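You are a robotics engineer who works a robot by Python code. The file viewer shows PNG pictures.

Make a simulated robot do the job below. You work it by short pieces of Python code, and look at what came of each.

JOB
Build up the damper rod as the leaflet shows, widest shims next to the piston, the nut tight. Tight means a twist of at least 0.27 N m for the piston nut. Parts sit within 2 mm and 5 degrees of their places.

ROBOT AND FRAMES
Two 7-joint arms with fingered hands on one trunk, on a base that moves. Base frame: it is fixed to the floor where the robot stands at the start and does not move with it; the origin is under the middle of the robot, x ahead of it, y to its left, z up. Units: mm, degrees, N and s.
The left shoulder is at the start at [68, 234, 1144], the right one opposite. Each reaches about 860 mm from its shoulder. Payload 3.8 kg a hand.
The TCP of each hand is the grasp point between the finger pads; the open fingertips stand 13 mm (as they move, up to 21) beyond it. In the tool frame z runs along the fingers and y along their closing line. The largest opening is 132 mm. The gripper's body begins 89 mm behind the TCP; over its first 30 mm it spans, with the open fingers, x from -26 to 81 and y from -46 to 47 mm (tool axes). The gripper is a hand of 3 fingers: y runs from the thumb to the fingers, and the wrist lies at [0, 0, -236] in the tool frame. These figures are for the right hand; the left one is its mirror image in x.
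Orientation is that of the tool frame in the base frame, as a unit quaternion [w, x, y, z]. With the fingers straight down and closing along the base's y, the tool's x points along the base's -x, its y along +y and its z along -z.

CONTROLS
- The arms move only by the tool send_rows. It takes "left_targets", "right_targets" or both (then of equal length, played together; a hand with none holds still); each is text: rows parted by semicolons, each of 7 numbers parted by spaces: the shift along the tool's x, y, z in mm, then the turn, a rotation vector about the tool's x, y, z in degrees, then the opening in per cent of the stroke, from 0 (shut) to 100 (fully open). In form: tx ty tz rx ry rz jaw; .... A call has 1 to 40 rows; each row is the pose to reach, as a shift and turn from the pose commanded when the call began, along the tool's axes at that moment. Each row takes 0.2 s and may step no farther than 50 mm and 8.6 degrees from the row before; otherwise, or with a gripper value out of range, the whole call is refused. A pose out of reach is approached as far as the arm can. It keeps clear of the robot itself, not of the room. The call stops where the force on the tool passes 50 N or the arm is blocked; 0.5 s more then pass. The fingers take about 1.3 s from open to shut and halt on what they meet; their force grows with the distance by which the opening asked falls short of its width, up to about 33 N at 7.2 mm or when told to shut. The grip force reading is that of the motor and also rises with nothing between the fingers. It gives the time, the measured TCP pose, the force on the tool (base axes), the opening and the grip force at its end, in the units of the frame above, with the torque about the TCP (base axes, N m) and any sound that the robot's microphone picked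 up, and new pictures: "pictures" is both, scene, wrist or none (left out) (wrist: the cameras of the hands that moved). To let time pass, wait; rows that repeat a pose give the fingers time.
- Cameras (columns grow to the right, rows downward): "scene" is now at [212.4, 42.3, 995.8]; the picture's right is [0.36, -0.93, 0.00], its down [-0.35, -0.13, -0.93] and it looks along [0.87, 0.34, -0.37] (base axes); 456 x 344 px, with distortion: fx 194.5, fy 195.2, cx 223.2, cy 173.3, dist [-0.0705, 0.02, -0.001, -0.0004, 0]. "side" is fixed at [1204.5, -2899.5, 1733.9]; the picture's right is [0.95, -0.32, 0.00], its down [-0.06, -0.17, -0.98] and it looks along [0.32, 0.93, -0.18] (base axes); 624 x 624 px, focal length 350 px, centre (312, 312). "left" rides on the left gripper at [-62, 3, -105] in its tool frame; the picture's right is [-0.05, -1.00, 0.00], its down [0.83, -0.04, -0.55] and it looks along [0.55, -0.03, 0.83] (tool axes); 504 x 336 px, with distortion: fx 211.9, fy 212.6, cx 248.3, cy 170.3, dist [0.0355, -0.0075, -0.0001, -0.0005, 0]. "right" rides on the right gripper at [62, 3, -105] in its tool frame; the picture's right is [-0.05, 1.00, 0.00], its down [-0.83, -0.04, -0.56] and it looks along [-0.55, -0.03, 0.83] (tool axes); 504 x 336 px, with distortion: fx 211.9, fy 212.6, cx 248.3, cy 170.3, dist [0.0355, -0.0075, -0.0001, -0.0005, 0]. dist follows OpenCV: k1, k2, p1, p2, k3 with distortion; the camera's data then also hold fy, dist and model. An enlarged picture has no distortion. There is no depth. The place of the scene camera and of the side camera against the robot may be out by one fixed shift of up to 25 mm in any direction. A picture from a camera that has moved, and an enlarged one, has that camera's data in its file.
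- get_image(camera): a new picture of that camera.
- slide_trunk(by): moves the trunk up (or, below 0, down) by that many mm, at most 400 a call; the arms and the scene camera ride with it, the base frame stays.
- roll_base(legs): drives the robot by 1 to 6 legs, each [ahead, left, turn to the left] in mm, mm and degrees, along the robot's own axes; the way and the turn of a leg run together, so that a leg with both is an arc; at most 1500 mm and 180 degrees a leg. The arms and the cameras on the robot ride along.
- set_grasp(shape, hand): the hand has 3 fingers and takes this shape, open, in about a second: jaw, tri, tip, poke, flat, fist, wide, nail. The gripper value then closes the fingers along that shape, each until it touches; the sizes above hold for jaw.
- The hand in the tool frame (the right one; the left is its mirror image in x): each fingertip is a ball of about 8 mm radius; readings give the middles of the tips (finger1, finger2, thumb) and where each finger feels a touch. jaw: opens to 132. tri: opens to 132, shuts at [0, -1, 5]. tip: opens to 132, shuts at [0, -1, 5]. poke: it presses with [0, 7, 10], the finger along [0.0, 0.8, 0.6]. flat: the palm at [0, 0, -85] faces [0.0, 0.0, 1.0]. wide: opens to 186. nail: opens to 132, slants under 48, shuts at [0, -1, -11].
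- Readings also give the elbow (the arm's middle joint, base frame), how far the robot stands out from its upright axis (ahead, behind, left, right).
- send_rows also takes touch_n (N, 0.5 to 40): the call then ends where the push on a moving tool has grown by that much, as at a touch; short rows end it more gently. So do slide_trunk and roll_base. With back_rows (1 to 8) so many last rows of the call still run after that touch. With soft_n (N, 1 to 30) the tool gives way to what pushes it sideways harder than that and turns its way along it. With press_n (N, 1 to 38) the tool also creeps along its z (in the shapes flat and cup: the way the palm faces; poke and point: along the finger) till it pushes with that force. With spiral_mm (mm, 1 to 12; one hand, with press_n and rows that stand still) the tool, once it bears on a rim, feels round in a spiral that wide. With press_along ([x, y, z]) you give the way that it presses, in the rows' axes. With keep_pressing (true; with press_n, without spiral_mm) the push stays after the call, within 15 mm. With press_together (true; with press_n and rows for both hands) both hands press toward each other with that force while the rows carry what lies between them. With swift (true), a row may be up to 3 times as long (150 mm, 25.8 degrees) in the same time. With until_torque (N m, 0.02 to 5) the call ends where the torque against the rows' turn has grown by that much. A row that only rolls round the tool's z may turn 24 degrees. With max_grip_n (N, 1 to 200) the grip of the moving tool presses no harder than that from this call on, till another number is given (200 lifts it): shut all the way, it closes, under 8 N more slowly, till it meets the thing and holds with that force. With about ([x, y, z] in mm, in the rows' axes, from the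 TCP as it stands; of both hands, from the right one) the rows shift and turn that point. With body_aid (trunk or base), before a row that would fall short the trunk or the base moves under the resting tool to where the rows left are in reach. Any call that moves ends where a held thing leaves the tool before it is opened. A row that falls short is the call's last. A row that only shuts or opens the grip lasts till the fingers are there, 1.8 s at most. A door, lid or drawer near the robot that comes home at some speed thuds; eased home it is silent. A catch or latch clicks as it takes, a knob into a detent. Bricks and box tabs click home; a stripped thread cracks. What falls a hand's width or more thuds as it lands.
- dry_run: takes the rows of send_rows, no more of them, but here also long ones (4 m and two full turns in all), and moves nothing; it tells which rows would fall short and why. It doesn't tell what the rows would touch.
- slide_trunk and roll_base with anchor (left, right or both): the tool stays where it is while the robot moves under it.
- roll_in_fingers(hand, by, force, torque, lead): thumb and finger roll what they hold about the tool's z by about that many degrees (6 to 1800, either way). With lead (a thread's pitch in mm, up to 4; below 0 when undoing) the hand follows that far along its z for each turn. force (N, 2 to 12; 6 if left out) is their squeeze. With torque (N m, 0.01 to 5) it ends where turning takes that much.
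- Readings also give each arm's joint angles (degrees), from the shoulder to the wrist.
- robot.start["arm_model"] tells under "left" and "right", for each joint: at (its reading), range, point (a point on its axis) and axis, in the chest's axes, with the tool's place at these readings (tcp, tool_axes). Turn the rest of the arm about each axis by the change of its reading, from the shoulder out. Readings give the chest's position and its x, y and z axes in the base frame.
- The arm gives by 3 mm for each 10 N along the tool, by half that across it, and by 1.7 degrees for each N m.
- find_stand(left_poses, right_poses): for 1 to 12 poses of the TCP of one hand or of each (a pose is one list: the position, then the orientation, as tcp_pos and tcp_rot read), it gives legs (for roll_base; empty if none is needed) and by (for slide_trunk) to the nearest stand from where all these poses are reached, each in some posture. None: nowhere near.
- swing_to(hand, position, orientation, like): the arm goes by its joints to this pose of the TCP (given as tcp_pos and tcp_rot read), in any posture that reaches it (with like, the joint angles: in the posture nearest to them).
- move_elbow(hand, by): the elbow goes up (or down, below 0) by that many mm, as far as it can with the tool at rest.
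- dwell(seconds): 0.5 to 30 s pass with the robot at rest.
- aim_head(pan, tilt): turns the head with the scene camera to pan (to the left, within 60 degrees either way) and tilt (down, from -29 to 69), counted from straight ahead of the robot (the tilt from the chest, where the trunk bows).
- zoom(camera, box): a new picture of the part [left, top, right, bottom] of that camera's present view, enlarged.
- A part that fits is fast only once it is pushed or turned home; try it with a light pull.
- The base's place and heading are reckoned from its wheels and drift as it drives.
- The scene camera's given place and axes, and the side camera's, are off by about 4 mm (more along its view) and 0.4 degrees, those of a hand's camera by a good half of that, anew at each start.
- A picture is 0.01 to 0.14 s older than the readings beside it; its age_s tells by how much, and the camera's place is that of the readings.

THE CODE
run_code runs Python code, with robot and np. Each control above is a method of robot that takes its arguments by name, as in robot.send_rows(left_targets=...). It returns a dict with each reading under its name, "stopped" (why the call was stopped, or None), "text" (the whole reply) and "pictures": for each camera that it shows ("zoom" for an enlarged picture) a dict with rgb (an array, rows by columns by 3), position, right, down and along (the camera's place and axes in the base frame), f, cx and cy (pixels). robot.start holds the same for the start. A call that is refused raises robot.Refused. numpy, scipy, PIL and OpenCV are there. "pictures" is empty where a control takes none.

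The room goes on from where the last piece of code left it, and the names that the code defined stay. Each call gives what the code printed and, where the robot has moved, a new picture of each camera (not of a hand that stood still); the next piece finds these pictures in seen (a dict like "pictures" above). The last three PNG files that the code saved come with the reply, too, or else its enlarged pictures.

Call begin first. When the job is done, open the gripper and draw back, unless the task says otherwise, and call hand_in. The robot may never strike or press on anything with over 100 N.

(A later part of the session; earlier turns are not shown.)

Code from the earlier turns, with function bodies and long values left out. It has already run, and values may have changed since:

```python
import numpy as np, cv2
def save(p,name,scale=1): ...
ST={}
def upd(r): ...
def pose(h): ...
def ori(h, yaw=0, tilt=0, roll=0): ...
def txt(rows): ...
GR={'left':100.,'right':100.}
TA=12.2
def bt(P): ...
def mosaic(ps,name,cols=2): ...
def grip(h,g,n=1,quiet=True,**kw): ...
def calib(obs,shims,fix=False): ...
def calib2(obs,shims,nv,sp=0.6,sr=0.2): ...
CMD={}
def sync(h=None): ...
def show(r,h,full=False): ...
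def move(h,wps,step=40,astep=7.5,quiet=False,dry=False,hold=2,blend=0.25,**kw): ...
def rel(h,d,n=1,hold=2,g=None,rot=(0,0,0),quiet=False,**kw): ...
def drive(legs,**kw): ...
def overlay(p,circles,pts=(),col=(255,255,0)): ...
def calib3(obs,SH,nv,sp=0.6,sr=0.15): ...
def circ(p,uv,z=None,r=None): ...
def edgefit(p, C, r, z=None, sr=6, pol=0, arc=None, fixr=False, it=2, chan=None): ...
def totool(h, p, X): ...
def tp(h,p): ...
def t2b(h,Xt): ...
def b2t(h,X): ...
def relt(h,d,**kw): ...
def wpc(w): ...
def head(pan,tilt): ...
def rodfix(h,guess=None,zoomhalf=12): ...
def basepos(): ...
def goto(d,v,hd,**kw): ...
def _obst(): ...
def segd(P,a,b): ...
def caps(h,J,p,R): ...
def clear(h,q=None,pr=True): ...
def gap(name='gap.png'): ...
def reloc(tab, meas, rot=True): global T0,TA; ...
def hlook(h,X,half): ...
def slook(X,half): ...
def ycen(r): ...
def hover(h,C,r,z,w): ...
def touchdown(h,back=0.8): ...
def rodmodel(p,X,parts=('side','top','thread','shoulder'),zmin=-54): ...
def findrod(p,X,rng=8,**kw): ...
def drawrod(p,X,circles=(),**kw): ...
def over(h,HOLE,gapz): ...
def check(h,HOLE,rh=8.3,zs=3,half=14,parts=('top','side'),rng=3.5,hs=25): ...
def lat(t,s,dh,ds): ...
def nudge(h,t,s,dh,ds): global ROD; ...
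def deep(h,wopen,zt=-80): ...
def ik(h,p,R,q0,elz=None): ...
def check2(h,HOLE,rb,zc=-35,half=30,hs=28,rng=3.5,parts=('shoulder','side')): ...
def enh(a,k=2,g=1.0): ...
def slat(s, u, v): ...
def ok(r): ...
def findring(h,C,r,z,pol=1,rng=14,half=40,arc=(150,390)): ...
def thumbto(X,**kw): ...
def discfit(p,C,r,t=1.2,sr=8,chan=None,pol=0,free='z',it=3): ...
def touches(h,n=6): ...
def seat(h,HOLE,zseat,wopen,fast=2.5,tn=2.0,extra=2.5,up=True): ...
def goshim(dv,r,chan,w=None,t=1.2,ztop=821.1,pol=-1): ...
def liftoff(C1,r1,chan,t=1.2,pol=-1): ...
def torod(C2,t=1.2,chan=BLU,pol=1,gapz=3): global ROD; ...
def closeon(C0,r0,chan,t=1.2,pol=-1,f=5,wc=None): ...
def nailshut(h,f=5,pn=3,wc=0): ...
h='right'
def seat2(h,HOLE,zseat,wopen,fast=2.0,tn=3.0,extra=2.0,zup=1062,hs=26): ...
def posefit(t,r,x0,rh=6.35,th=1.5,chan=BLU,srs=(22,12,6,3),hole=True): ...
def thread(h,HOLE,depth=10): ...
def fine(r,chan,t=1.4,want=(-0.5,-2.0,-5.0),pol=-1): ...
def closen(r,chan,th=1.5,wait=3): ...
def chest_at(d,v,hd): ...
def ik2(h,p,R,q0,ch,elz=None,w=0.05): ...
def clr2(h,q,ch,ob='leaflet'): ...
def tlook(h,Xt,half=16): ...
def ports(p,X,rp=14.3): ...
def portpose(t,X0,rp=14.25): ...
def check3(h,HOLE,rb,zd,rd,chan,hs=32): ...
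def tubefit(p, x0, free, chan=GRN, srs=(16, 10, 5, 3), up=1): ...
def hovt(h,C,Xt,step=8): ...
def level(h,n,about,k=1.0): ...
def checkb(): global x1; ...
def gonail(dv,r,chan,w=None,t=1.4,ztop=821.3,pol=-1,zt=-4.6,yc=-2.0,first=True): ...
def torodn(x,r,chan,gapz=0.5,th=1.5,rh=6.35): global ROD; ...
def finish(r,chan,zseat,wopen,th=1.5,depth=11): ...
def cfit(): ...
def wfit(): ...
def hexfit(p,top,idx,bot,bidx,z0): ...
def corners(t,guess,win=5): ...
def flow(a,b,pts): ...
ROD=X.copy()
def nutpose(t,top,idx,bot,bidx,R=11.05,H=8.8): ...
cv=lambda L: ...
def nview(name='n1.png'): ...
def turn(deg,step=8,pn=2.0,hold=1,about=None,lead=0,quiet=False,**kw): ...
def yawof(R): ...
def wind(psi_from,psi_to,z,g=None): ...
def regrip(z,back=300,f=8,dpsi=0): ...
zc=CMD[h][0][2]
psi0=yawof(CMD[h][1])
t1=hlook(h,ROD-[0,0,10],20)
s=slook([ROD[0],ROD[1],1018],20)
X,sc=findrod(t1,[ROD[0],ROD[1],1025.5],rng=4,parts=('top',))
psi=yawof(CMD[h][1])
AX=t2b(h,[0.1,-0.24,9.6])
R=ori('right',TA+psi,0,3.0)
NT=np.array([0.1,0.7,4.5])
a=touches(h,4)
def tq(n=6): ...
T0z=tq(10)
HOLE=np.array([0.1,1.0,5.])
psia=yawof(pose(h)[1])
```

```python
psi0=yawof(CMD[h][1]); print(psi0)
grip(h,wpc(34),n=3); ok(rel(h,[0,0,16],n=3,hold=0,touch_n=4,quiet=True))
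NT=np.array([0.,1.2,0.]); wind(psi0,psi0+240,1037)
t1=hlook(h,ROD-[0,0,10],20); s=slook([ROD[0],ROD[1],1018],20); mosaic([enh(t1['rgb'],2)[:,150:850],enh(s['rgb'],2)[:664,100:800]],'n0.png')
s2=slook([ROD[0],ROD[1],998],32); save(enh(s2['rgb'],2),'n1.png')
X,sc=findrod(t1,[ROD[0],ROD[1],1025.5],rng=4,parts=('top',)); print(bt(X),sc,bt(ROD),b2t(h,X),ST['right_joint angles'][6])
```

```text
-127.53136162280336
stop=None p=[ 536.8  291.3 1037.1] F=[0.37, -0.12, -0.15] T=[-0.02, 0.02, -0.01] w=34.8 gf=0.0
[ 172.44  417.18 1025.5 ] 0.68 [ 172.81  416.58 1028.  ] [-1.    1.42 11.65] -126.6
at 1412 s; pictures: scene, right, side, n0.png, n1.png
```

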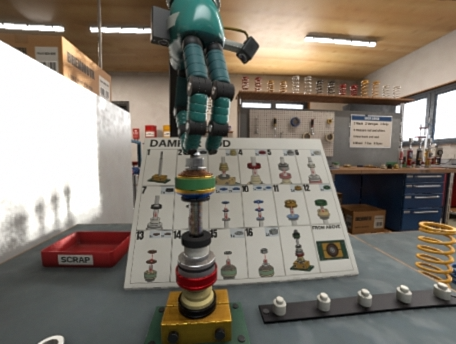

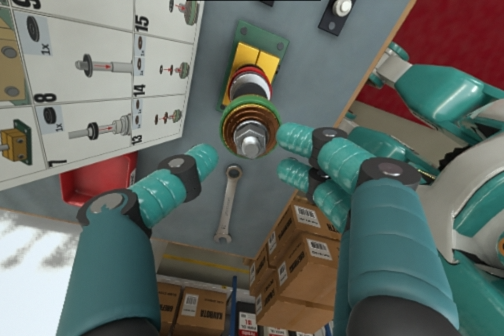

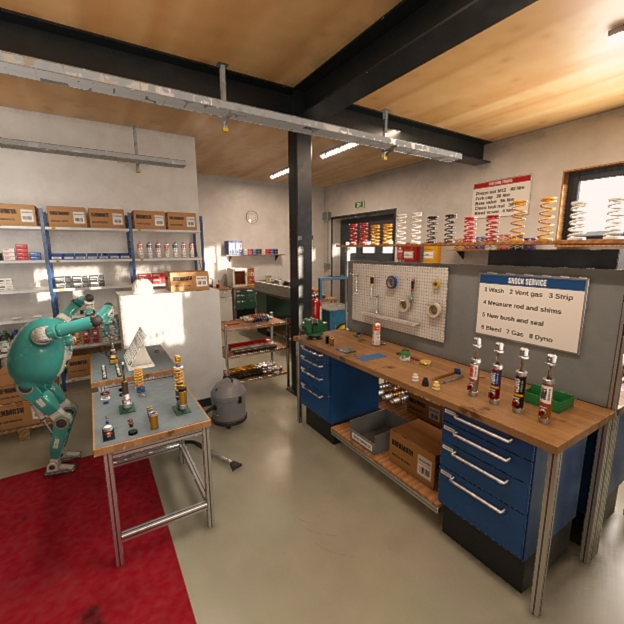

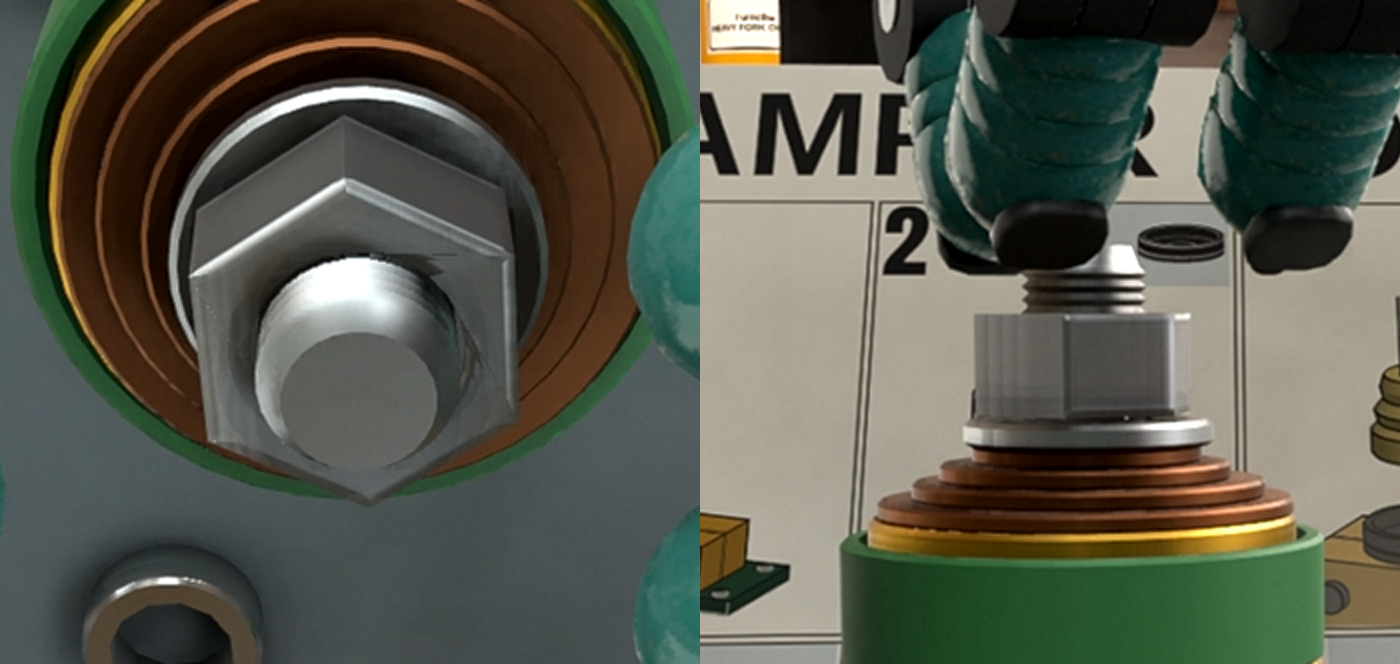

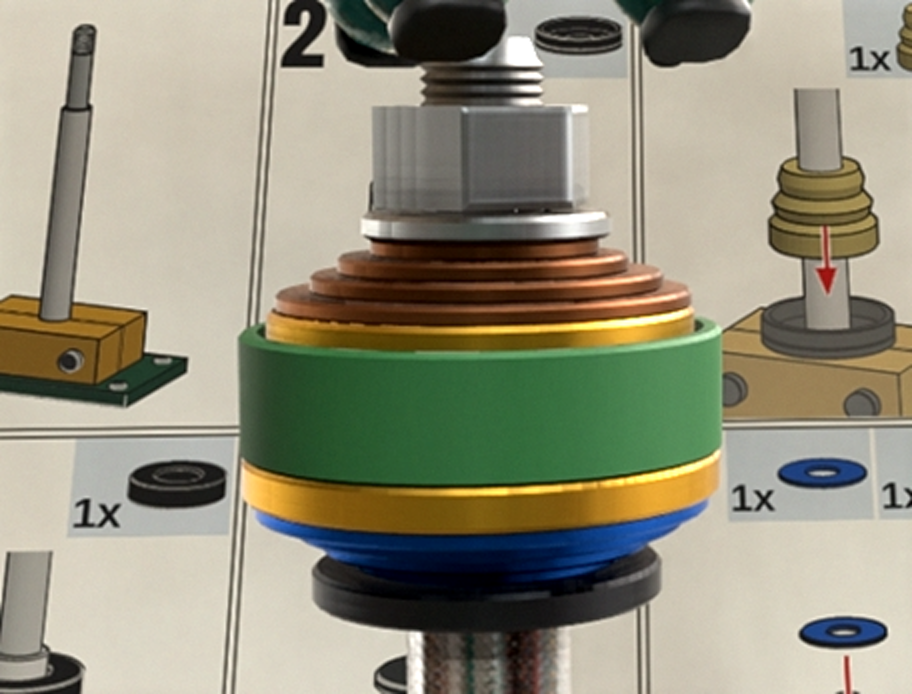

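```python
psi=yawof(CMD[h][1]); AX=t2b(h,b2t(h,X)); R=ori('right',TA+psi,0,3.0); NT=np.array([0.0,0.9,4.5])
ok(move(h,[(np.array([AX[0],AX[1],1027])-R@NT,R,None)],step=5,hold=0,touch_n=4,quiet=True,blend=0))
ok(rel(h,[0,0,1022.9-CMD[h][0][2]],n=6,touch_n=3,quiet=True))
r=grip(h,0,n=3,max_grip_n=16); a=touches(h,4); print(a.ravel(),ST['right_mean force'],ST['right_joint angles'][6],ST['right_finger_force'])
HOLE=np.array([0.0,1.0,5.]); t_,s_=nview('n0.png')
assert np.all(a[:,2]<7)
psia=yawof(pose(h)[1])
r=turn(110,step=3,pn=0,lead=0.8,until_torque=0.1,hold=1); print(psia-yawof(pose(h)[1]),tq(4).round(3)); t_,s_=nview('n1.png')
```

```text
[ 7.08 11.08  4.7  -6.8   9.93  3.6   0.28 -5.97  3.9 ] [2.32, 1.27, 0.06] -127.8 15.6
stop=None p=[ 534.8  288.4 1023.6] F=[3.1, -5.1, 1.6] T=[-0.06, -0.03, 0.02] w=11.6 gf=16.3
   | right_touch: [[7.1, 11.1, 3.9], [-6.0, 8.5, 3.9], [0.6, -6.7, 4.6]]
   nut bottom [ 172.09  414.83 1018.65] q7 -17.4 False
109.89363806716877 [-0.01  0.01  0.01]
at 1428 s; pictures: scene, right, side, n0.png, n1.png
```

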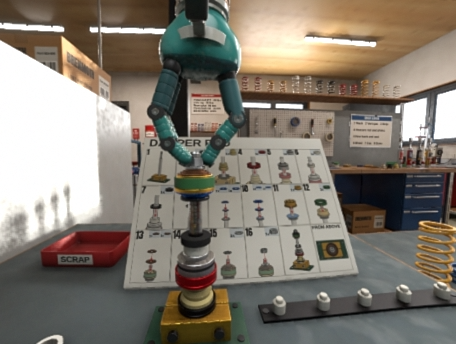

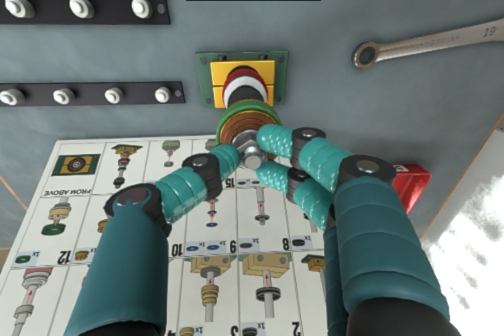

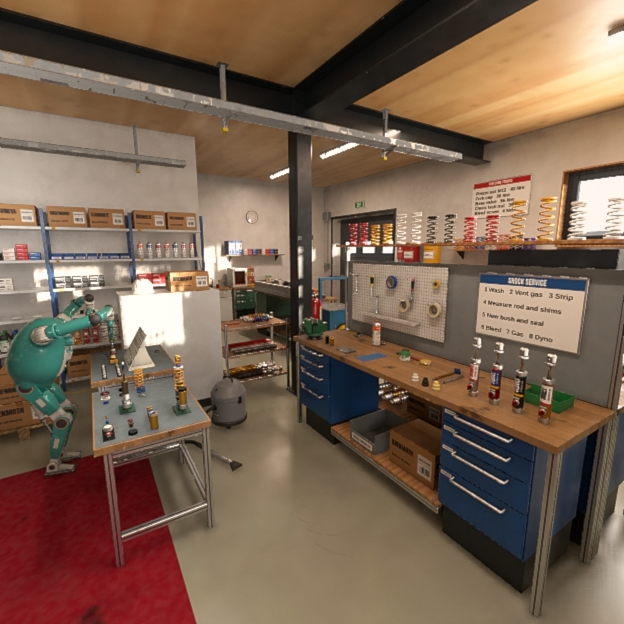

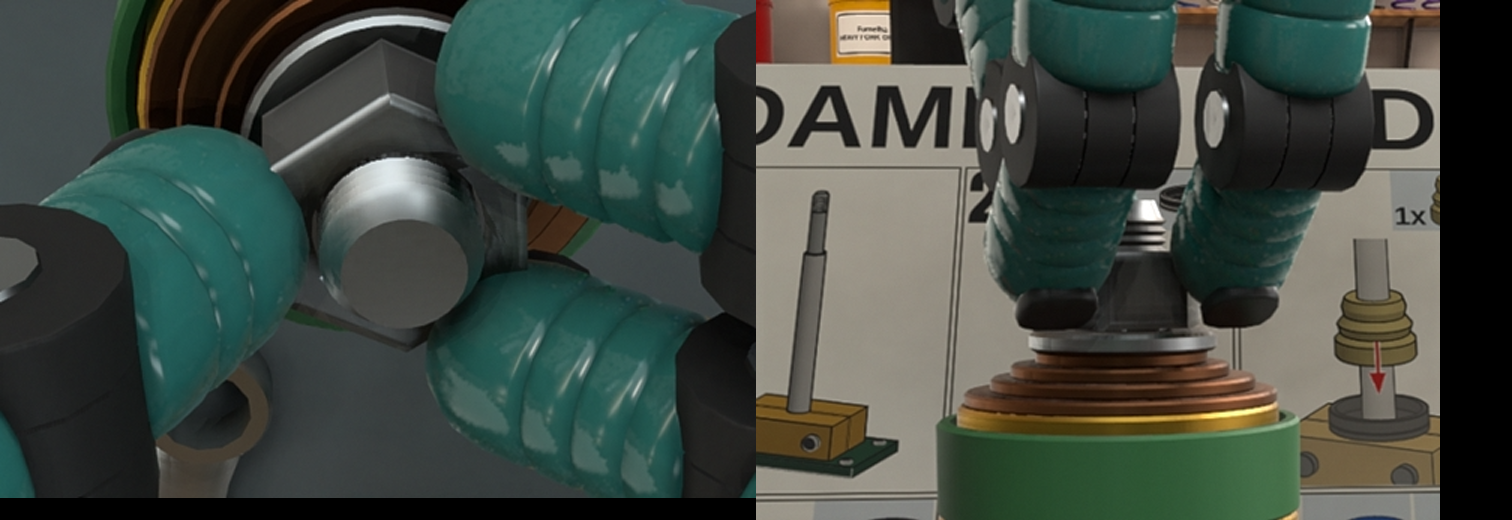

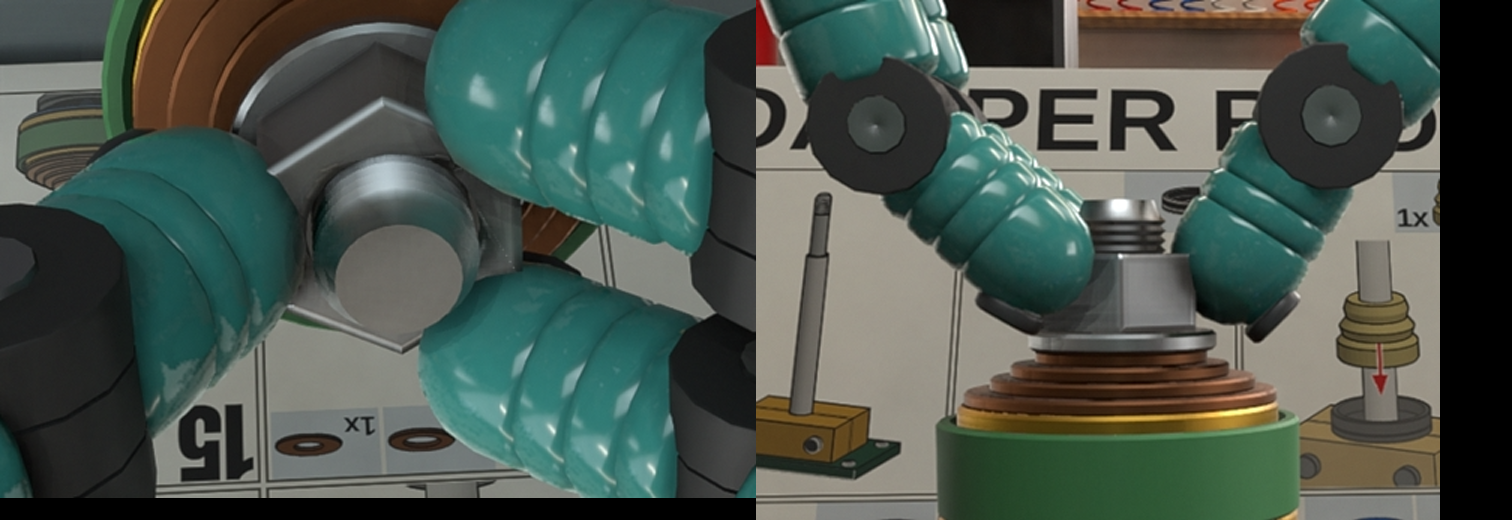

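```python
r=upd(robot.dwell(seconds=1)); F=np.array(ST['right_mean force']); print(F)
grip(h,wpc(26),n=2); sync(h); 
s=slook([ROD[0],ROD[1],1012],12); save(enh(s['rgb'],2),'n0.png')
t1=hlook(h,ROD-[0,0,10],20); X,sc=findrod(t1,[ROD[0],ROD[1],1025.5],rng=4,parts=('top',)); print(bt(X),sc,b2t(h,X),b2t(h,[X[0],X[1],1017]))
```

```text
[ 2.4  -6.25  0.65]
[ 173.37  416.02 1025.5 ] 0.53 [-1.31  2.79 -1.77] [-1.3   2.39  6.72]
at 1431 s; pictures: scene, right, side, n0.png
```

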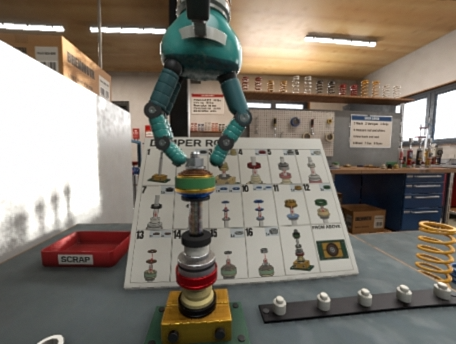

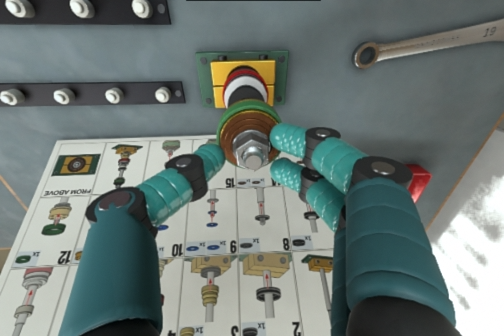

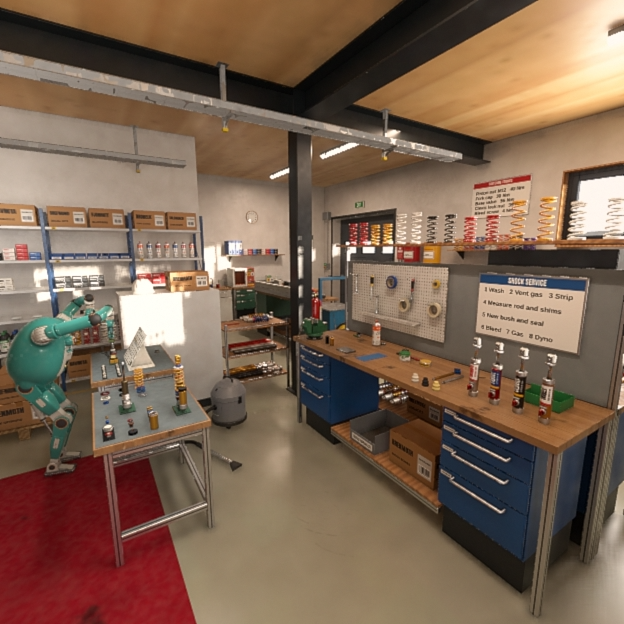

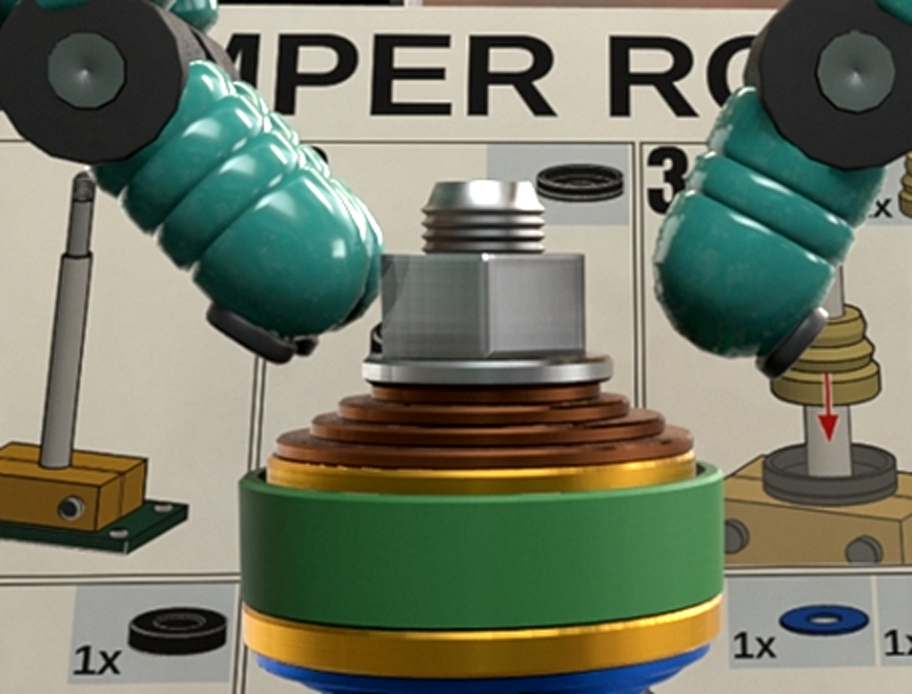

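```python
ok(relt(h,[0.5,0.9,1.0],quiet=True))
r=grip(h,0,n=3,max_grip_n=20); a=touches(h,4); print(a.ravel(),ST['right_mean force'],ST['right_joint angles'][6],ST['right_finger_force'])
HOLE=np.array([0.2,1.3,5.]); t_,s_=nview('n0.png')
assert np.all(a[:,2]<7)
psia=yawof(pose(h)[1])
r=turn(114,step=3,pn=0,lead=0.6,until_torque=0.1,hold=1); print(psia-yawof(pose(h)[1]),tq(4).round(3)); t_,s_=nview('n1.png')
```

```text
[ 6.95  5.97 11.3  -6.77  6.   11.35 -0.05 -9.85  3.  ] [1.2, -1.26, 0.11] -17.1 13.8
Traceback (most recent call last):
  File "code216", line 4, in <module>
    assert np.all(a[:,2]<7)
           ~~~~~~^^^^^^^^^^
AssertionError
at 1437 s; pictures: scene, right, side, n0.png
```

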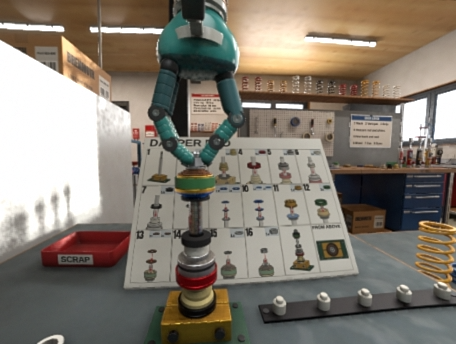

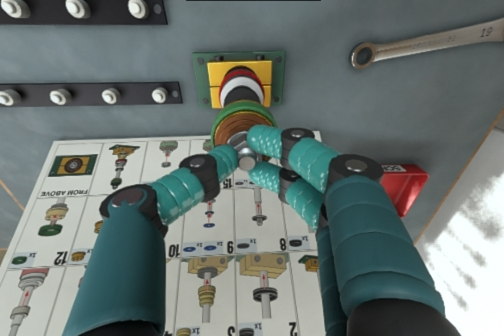

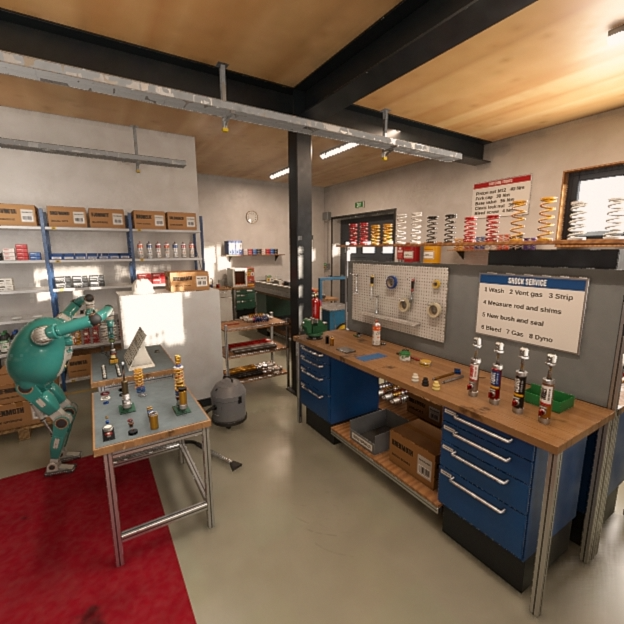

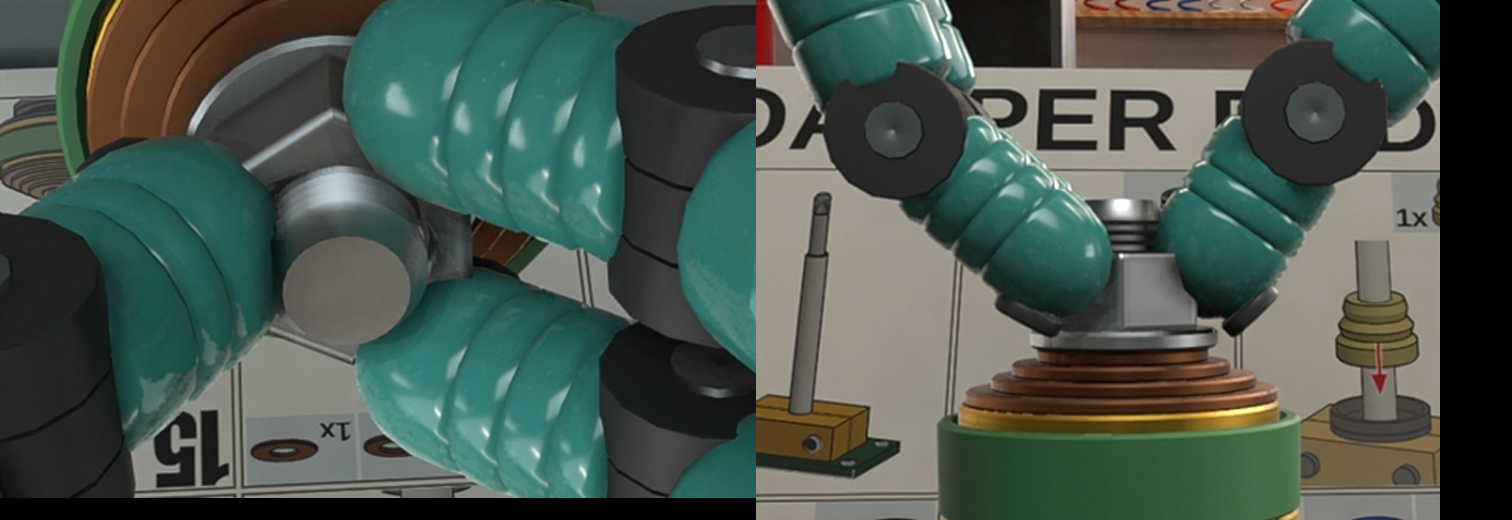

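```python
print(ST['right_fingertips'],ST['right_grip_width'])
grip(h,wpc(24),n=3); print(ST['right_fingertips'])
def rodt():
    t=tlook(h,[0,0,0],18); 
    best=None
    Ce,re,q=edgefit(t,[0,0,-2],4.3,sr=40,pol=0,it=1)
    return t
t=tlook(h,[0,0,3],18); s=slook([ROD[0],ROD[1],1015],12)
mosaic([enh(overlay(t,[],[np.array([0,0,-2.]),np.array([0,0,5.])]),2)[:,150:850],enh(s['rgb'],2)[:664,100:800]],'n0.png')
```

```text
[[12.1, 7.6, 4.4], [-11.8, 8.4, 4.4], [0.2, -13.6, 2.6]] 9.7
[[11.7, 20.3, 5.4], [-11.9, 20.7, 5.8], [0.1, -20.8, 4.2]]
at 1442 s; pictures: scene, right, side, n0.png
```

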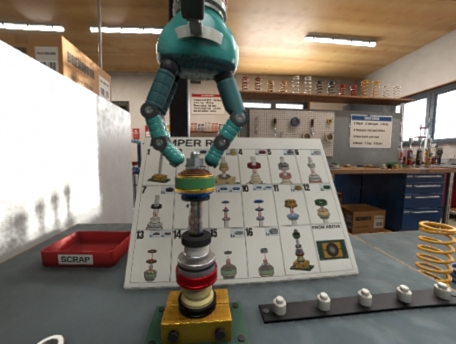

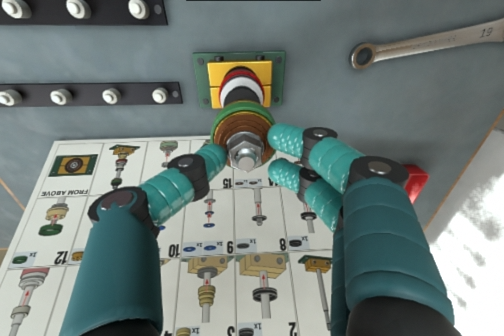

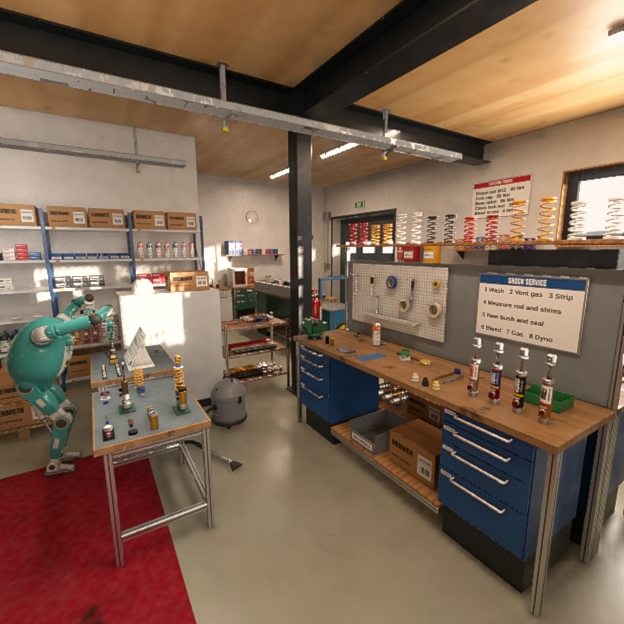

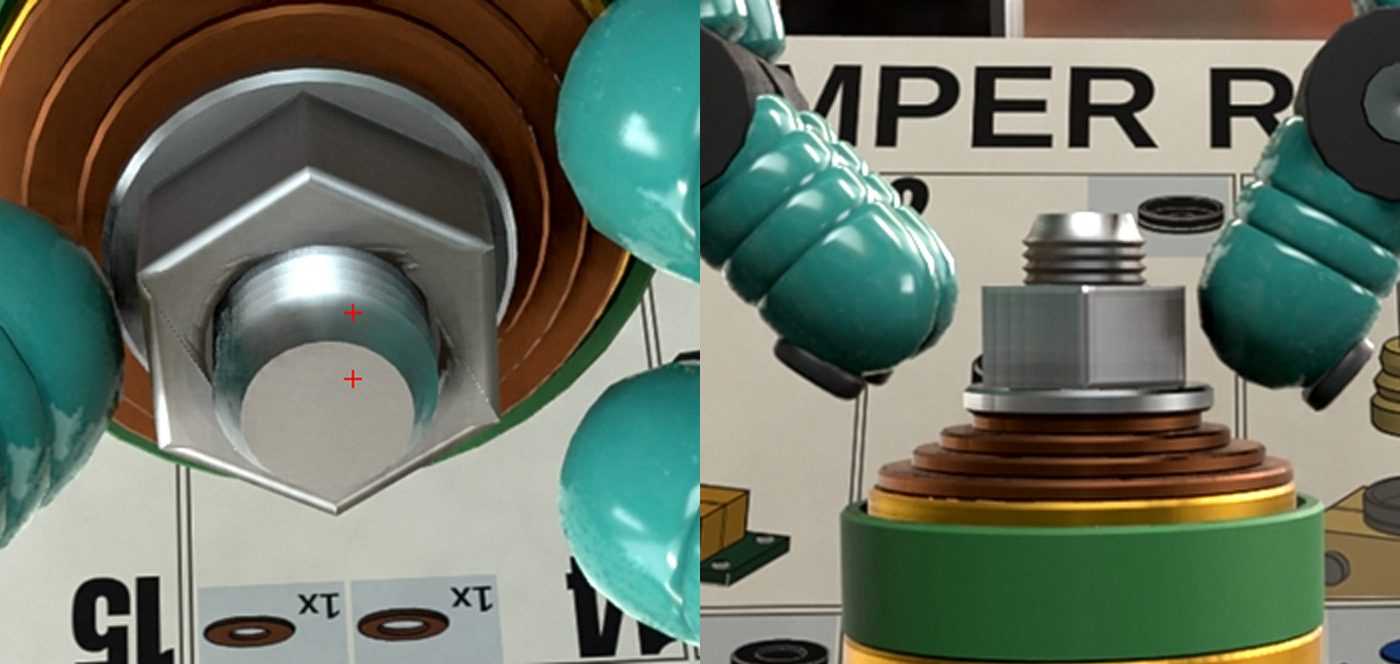

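```python
ok(relt(h,[0.0,-1.7,0.7],quiet=True))
r=grip(h,0,n=3,max_grip_n=16); a=touches(h,4); print(a.ravel(),ST['right_mean force'],ST['right_joint angles'][6],ST['right_finger_force'],ST['right_fingertips'])
HOLE=np.array([0.1,0.8,5.]); t_,s_=nview('n0.png')
psia=yawof(pose(h)[1])
r=turn(114,step=3,pn=0,lead=0.6,until_torque=0.1,hold=1); print(psia-yawof(pose(h)[1]),tq(4).round(3),ST['right_fingertips']); t_,s_=nview('n1.png')
```

```text
[ 6.97  9.02  5.05 -6.75  8.12  7.8  -0.15 -9.1   4.05] [-0.05, -1.4, -0.09] -17.3 15.6 [[11.7, 12.2, 5.4], [-12.3, 10.3, 5.3], [0.1, -15.0, 4.3]]
stop=Y:stopped in row 13 (right hand): the torque grew by the amount asked; the commanded pose is now the measured on p=[ 533.5  290.3 1021.5] F=[-0.5, 1.0, -0.4] T=[0.12, -0.01, 0.04] w=10.2 gf=16.1
   | right_touch: [[6.7, 8.0, 12.8], [-7.5, 10.1, 12.5], [0.7, -9.1, 2.3]]
   nut bottom [ 171.74  416.72 1016.55] q7 16.6 False
32.99577994232188 [0.09 0.01 0.02] [[12.4, 9.7, 3.9], [-12.1, 12.1, 5.0], [-0.6, -14.0, 2.9]]
at 1453 s; pictures: scene, right, side, n0.png, n1.png
```

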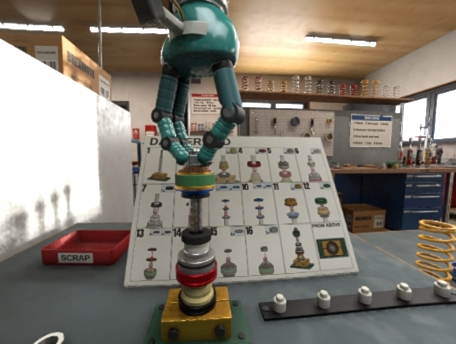

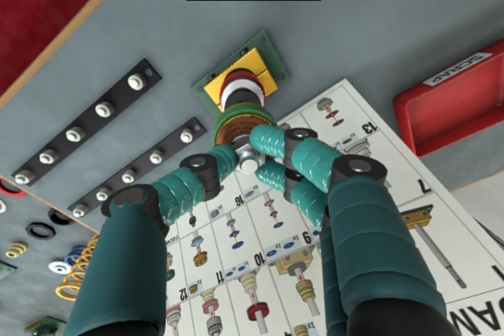

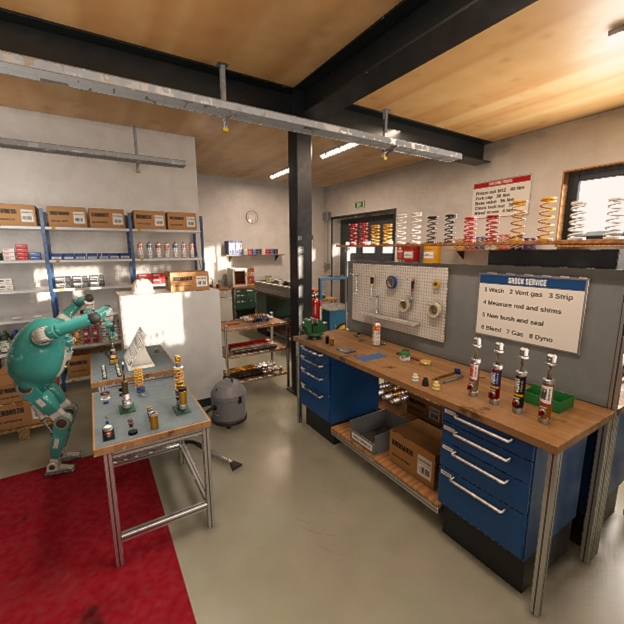

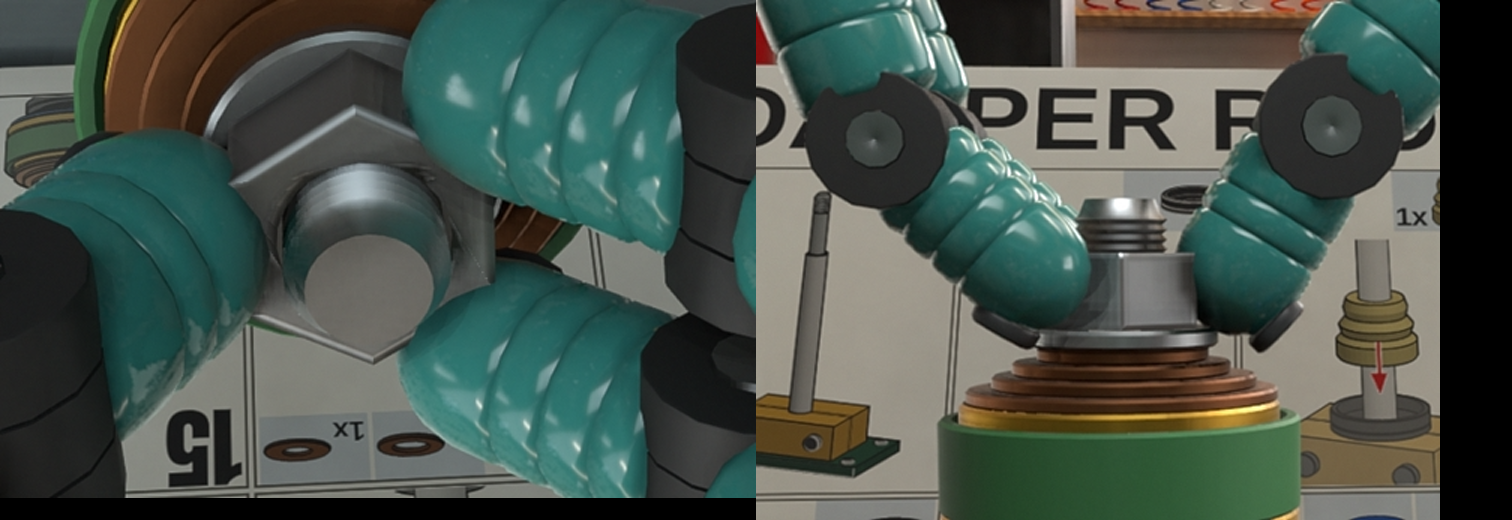

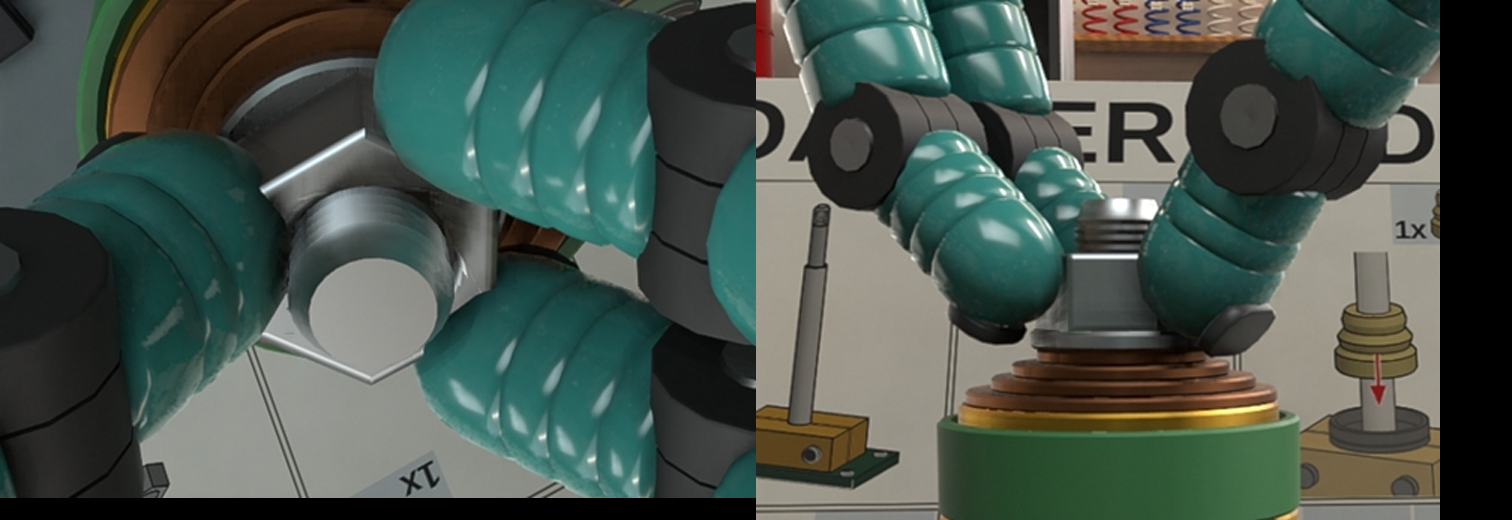

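```python
grip(h,wpc(24),n=3); ok(relt(h,[0.0,0.0,-1.1],quiet=True))
t=tlook(h,[0,0,3],18); s=slook([ROD[0],ROD[1],1015],12)
mosaic([enh(overlay(t,[],[np.array([0,0,-3.5]),np.array([0,0,3.7])]),2)[:,150:850],enh(s['rgb'],2)[:664,100:800]],'n0.png')
r=grip(h,0,n=4,max_grip_n=25); a=touches(h,4); print(a.ravel(),ST['right_mean force'],ST['right_joint angles'][6],ST['right_finger_force'],ST['right_fingertips'])
print(tq(6).round(3)); t_,s_=nview('n1.png')
```

```text
[ 6.57  7.83 10.92 -6.83 10.1   4.95 -0.35 -9.02  4.17] [0.26, -0.38, 0.09] 16.7 17.8 [[11.8, 9.9, 5.1], [-11.5, 13.1, 4.4], [0.0, -15.0, 4.4]]
[ 0.06  0.02 -0.02]
at 1462 s; pictures: scene, side, n0.png, n1.png
```

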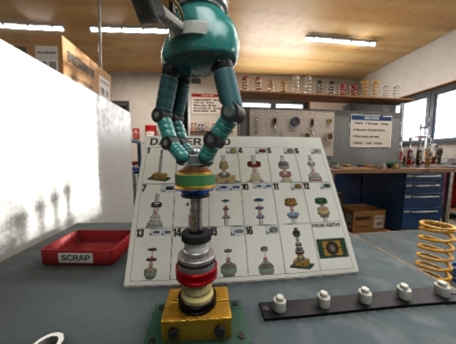

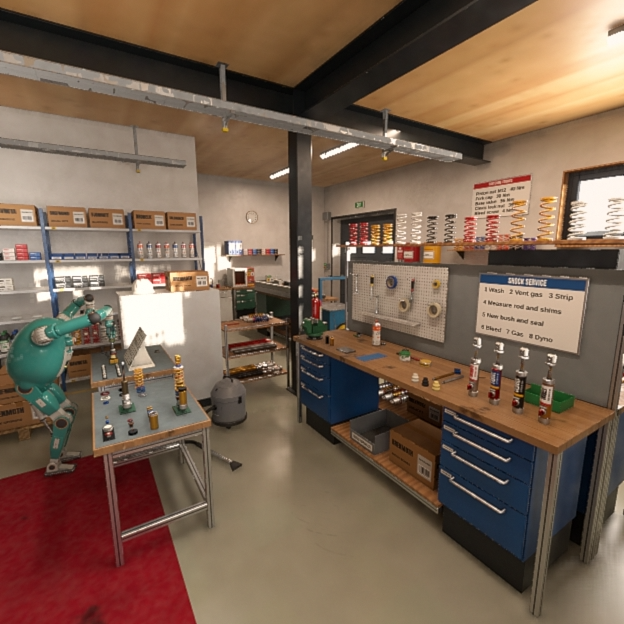

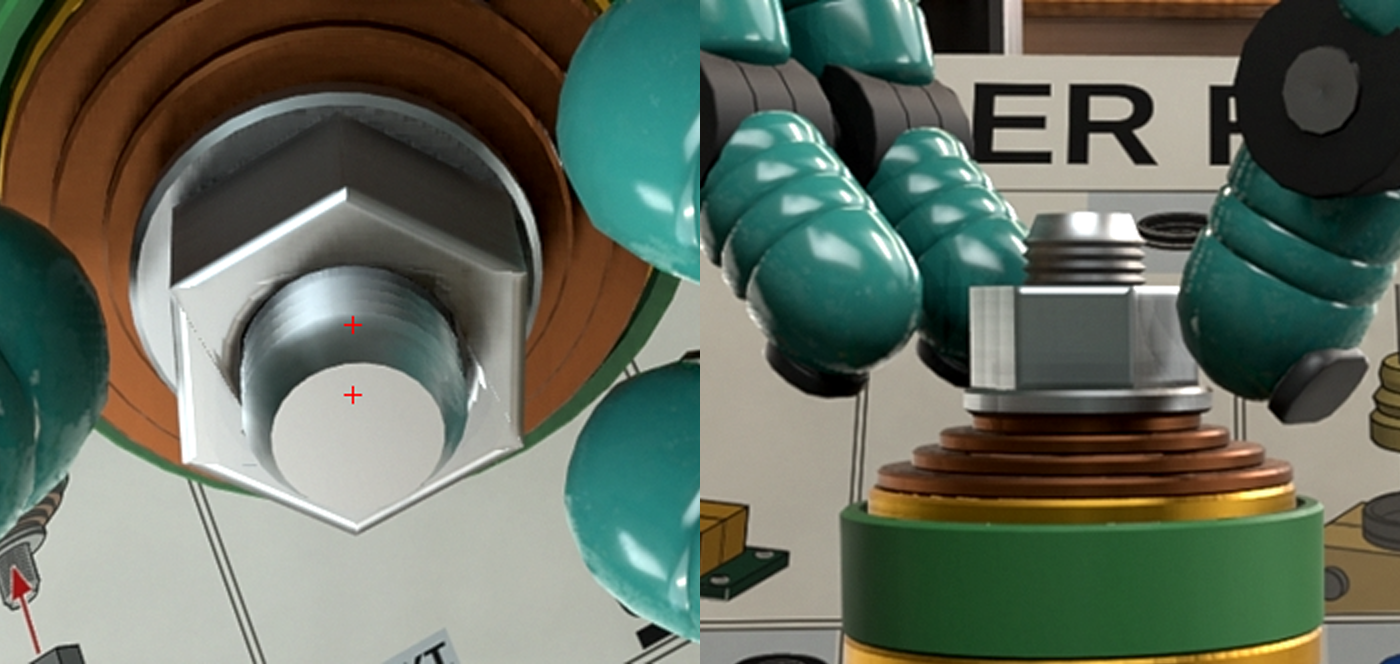

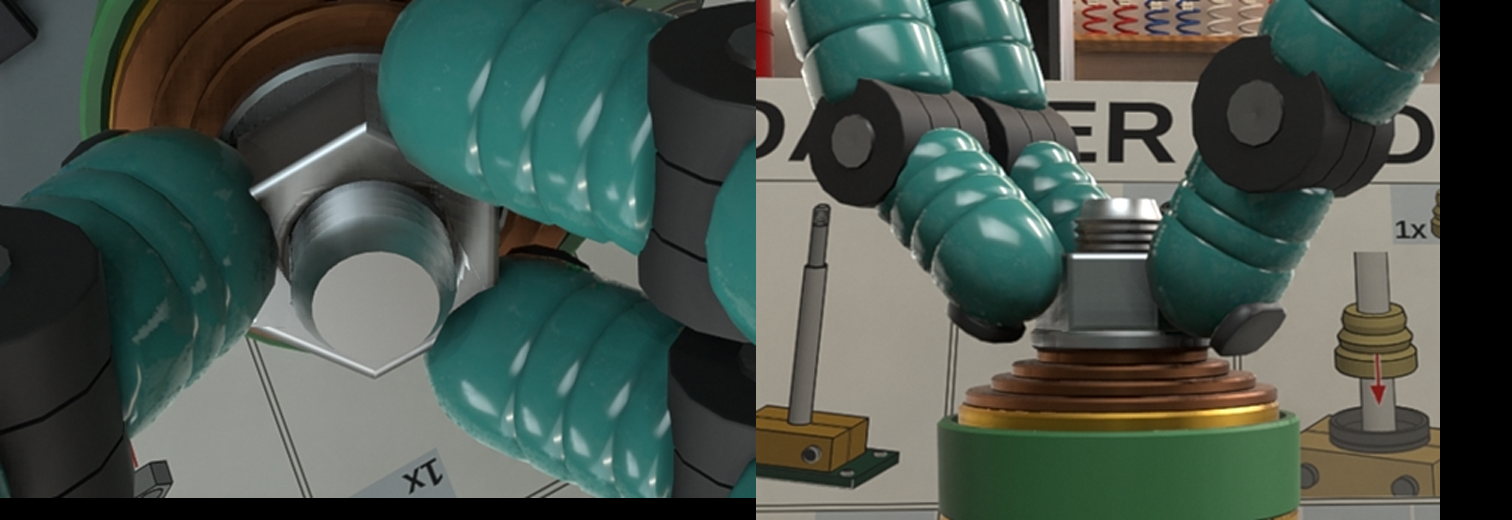

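```python
def tstep(deg,n=3):
    ax=CMD[h][1].T@np.array([0,0,-1.]); rows=[np.r_[0,0,0,ax*deg/2,GR[h]],np.r_[0,0,0,ax*deg,GR[h]],np.r_[0,0,0,ax*deg,GR[h]]]
    r=upd(robot.send_rows(right_targets=txt(rows),about=[float(x) for x in HOLE])); sync(h); t1=r['right_ft_torque'][2]
    T=tq(n) if n else np.zeros(3)
    print(f"psi {yawof(CMD[h][1]):.1f} Tz first {t1} mean {T[2]:.3f} F {ST['right_force']} gf {ST['right_finger_force']} w {ST['right_grip_width']} touch {ST['right_touch']}", r.get('heard',''), r['stopped'] or '')
    return max(T[2],0),t1
for k in range(10):
    T,t1=tstep(3,2)
    if T>0.2 or t1>0.26: break
t_,s_=nview('n1.png')
```

```text
psi -33.8 Tz first 0.04 mean 0.053 F [-2.1, -3.4, -0.1] gf 24.9 w 9.9 touch [[6.8, 8.5, 11.5], [-7.7, 10.1, 6.3], [-0.2, -8.0, 4.2]]  
psi -36.7 Tz first 0.11 mean 0.107 F [-4.0, -1.3, -0.4] gf 25.0 w 9.9 touch [[7.4, 7.9, 11.9], [-7.6, 9.6, 5.4], [-0.6, -8.2, 4.6]]  
psi -39.6 Tz first 0.0 mean 0.067 F [-3.5, -0.4, -0.1] gf 25.7 w 9.6 touch [[6.9, 7.0, 13.2], [-6.6, 11.1, 14.3], [0.2, -8.6, 3.0]]  
psi -42.8 Tz first 0.02 mean 0.028 F [-4.8, -6.9, 1.4] gf 25.0 w 8.1 touch [[6.8, 5.4, 13.4], [-7.8, 11.7, 14.0], [1.1, -5.9, 6.9]]  
psi -45.7 Tz first 0.06 mean 0.033 F [-4.2, -4.5, 1.7] gf 25.2 w 8.0 touch [[8.0, 3.5, 11.3], [-8.2, 11.1, 13.9], [0.8, -4.6, 5.2]]  
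psi -48.4 Tz first 0.1 mean 0.058 F [-3.6, -2.7, 0.4] gf 25.3 w 8.0 touch [[8.1, 3.6, 11.3], [-8.5, 10.9, 12.7], [1.2, -5.1, 5.0]]  
psi -51.4 Tz first 0.07 mean 0.071 F [-5.7, -1.8, -0.6] gf 24.7 w 8.2 touch [[8.3, 2.6, 11.5], [-8.0, 10.9, 13.2], [1.2, -4.1, 5.3]]  
psi -54.4 Tz first 0.11 mean 0.052 F [-3.2, -1.0, 1.4] gf 24.9 w 8.2 touch [[7.7, 3.3, 11.9], [-7.3, 11.2, 12.4], [0.8, -5.2, 5.7]]  
psi -57.8 Tz first 0.06 mean 0.068 F [-3.2, -1.8, 1.4] gf 25.1 w 8.2 touch [[7.5, 3.7, 12.3], [-7.2, 10.7, 13.1], [1.1, -4.9, 4.9]]  
psi -60.7 Tz first 0.11 mean 0.048 F [-4.5, -2.7, 1.4] gf 24.7 w 8.1 touch [[8.1, 3.5, 10.7], [-8.3, 10.9, 13.2], [1.8, -4.9, 4.5]]
at 1480 s; pictures: scene, right, side, n1.png
```

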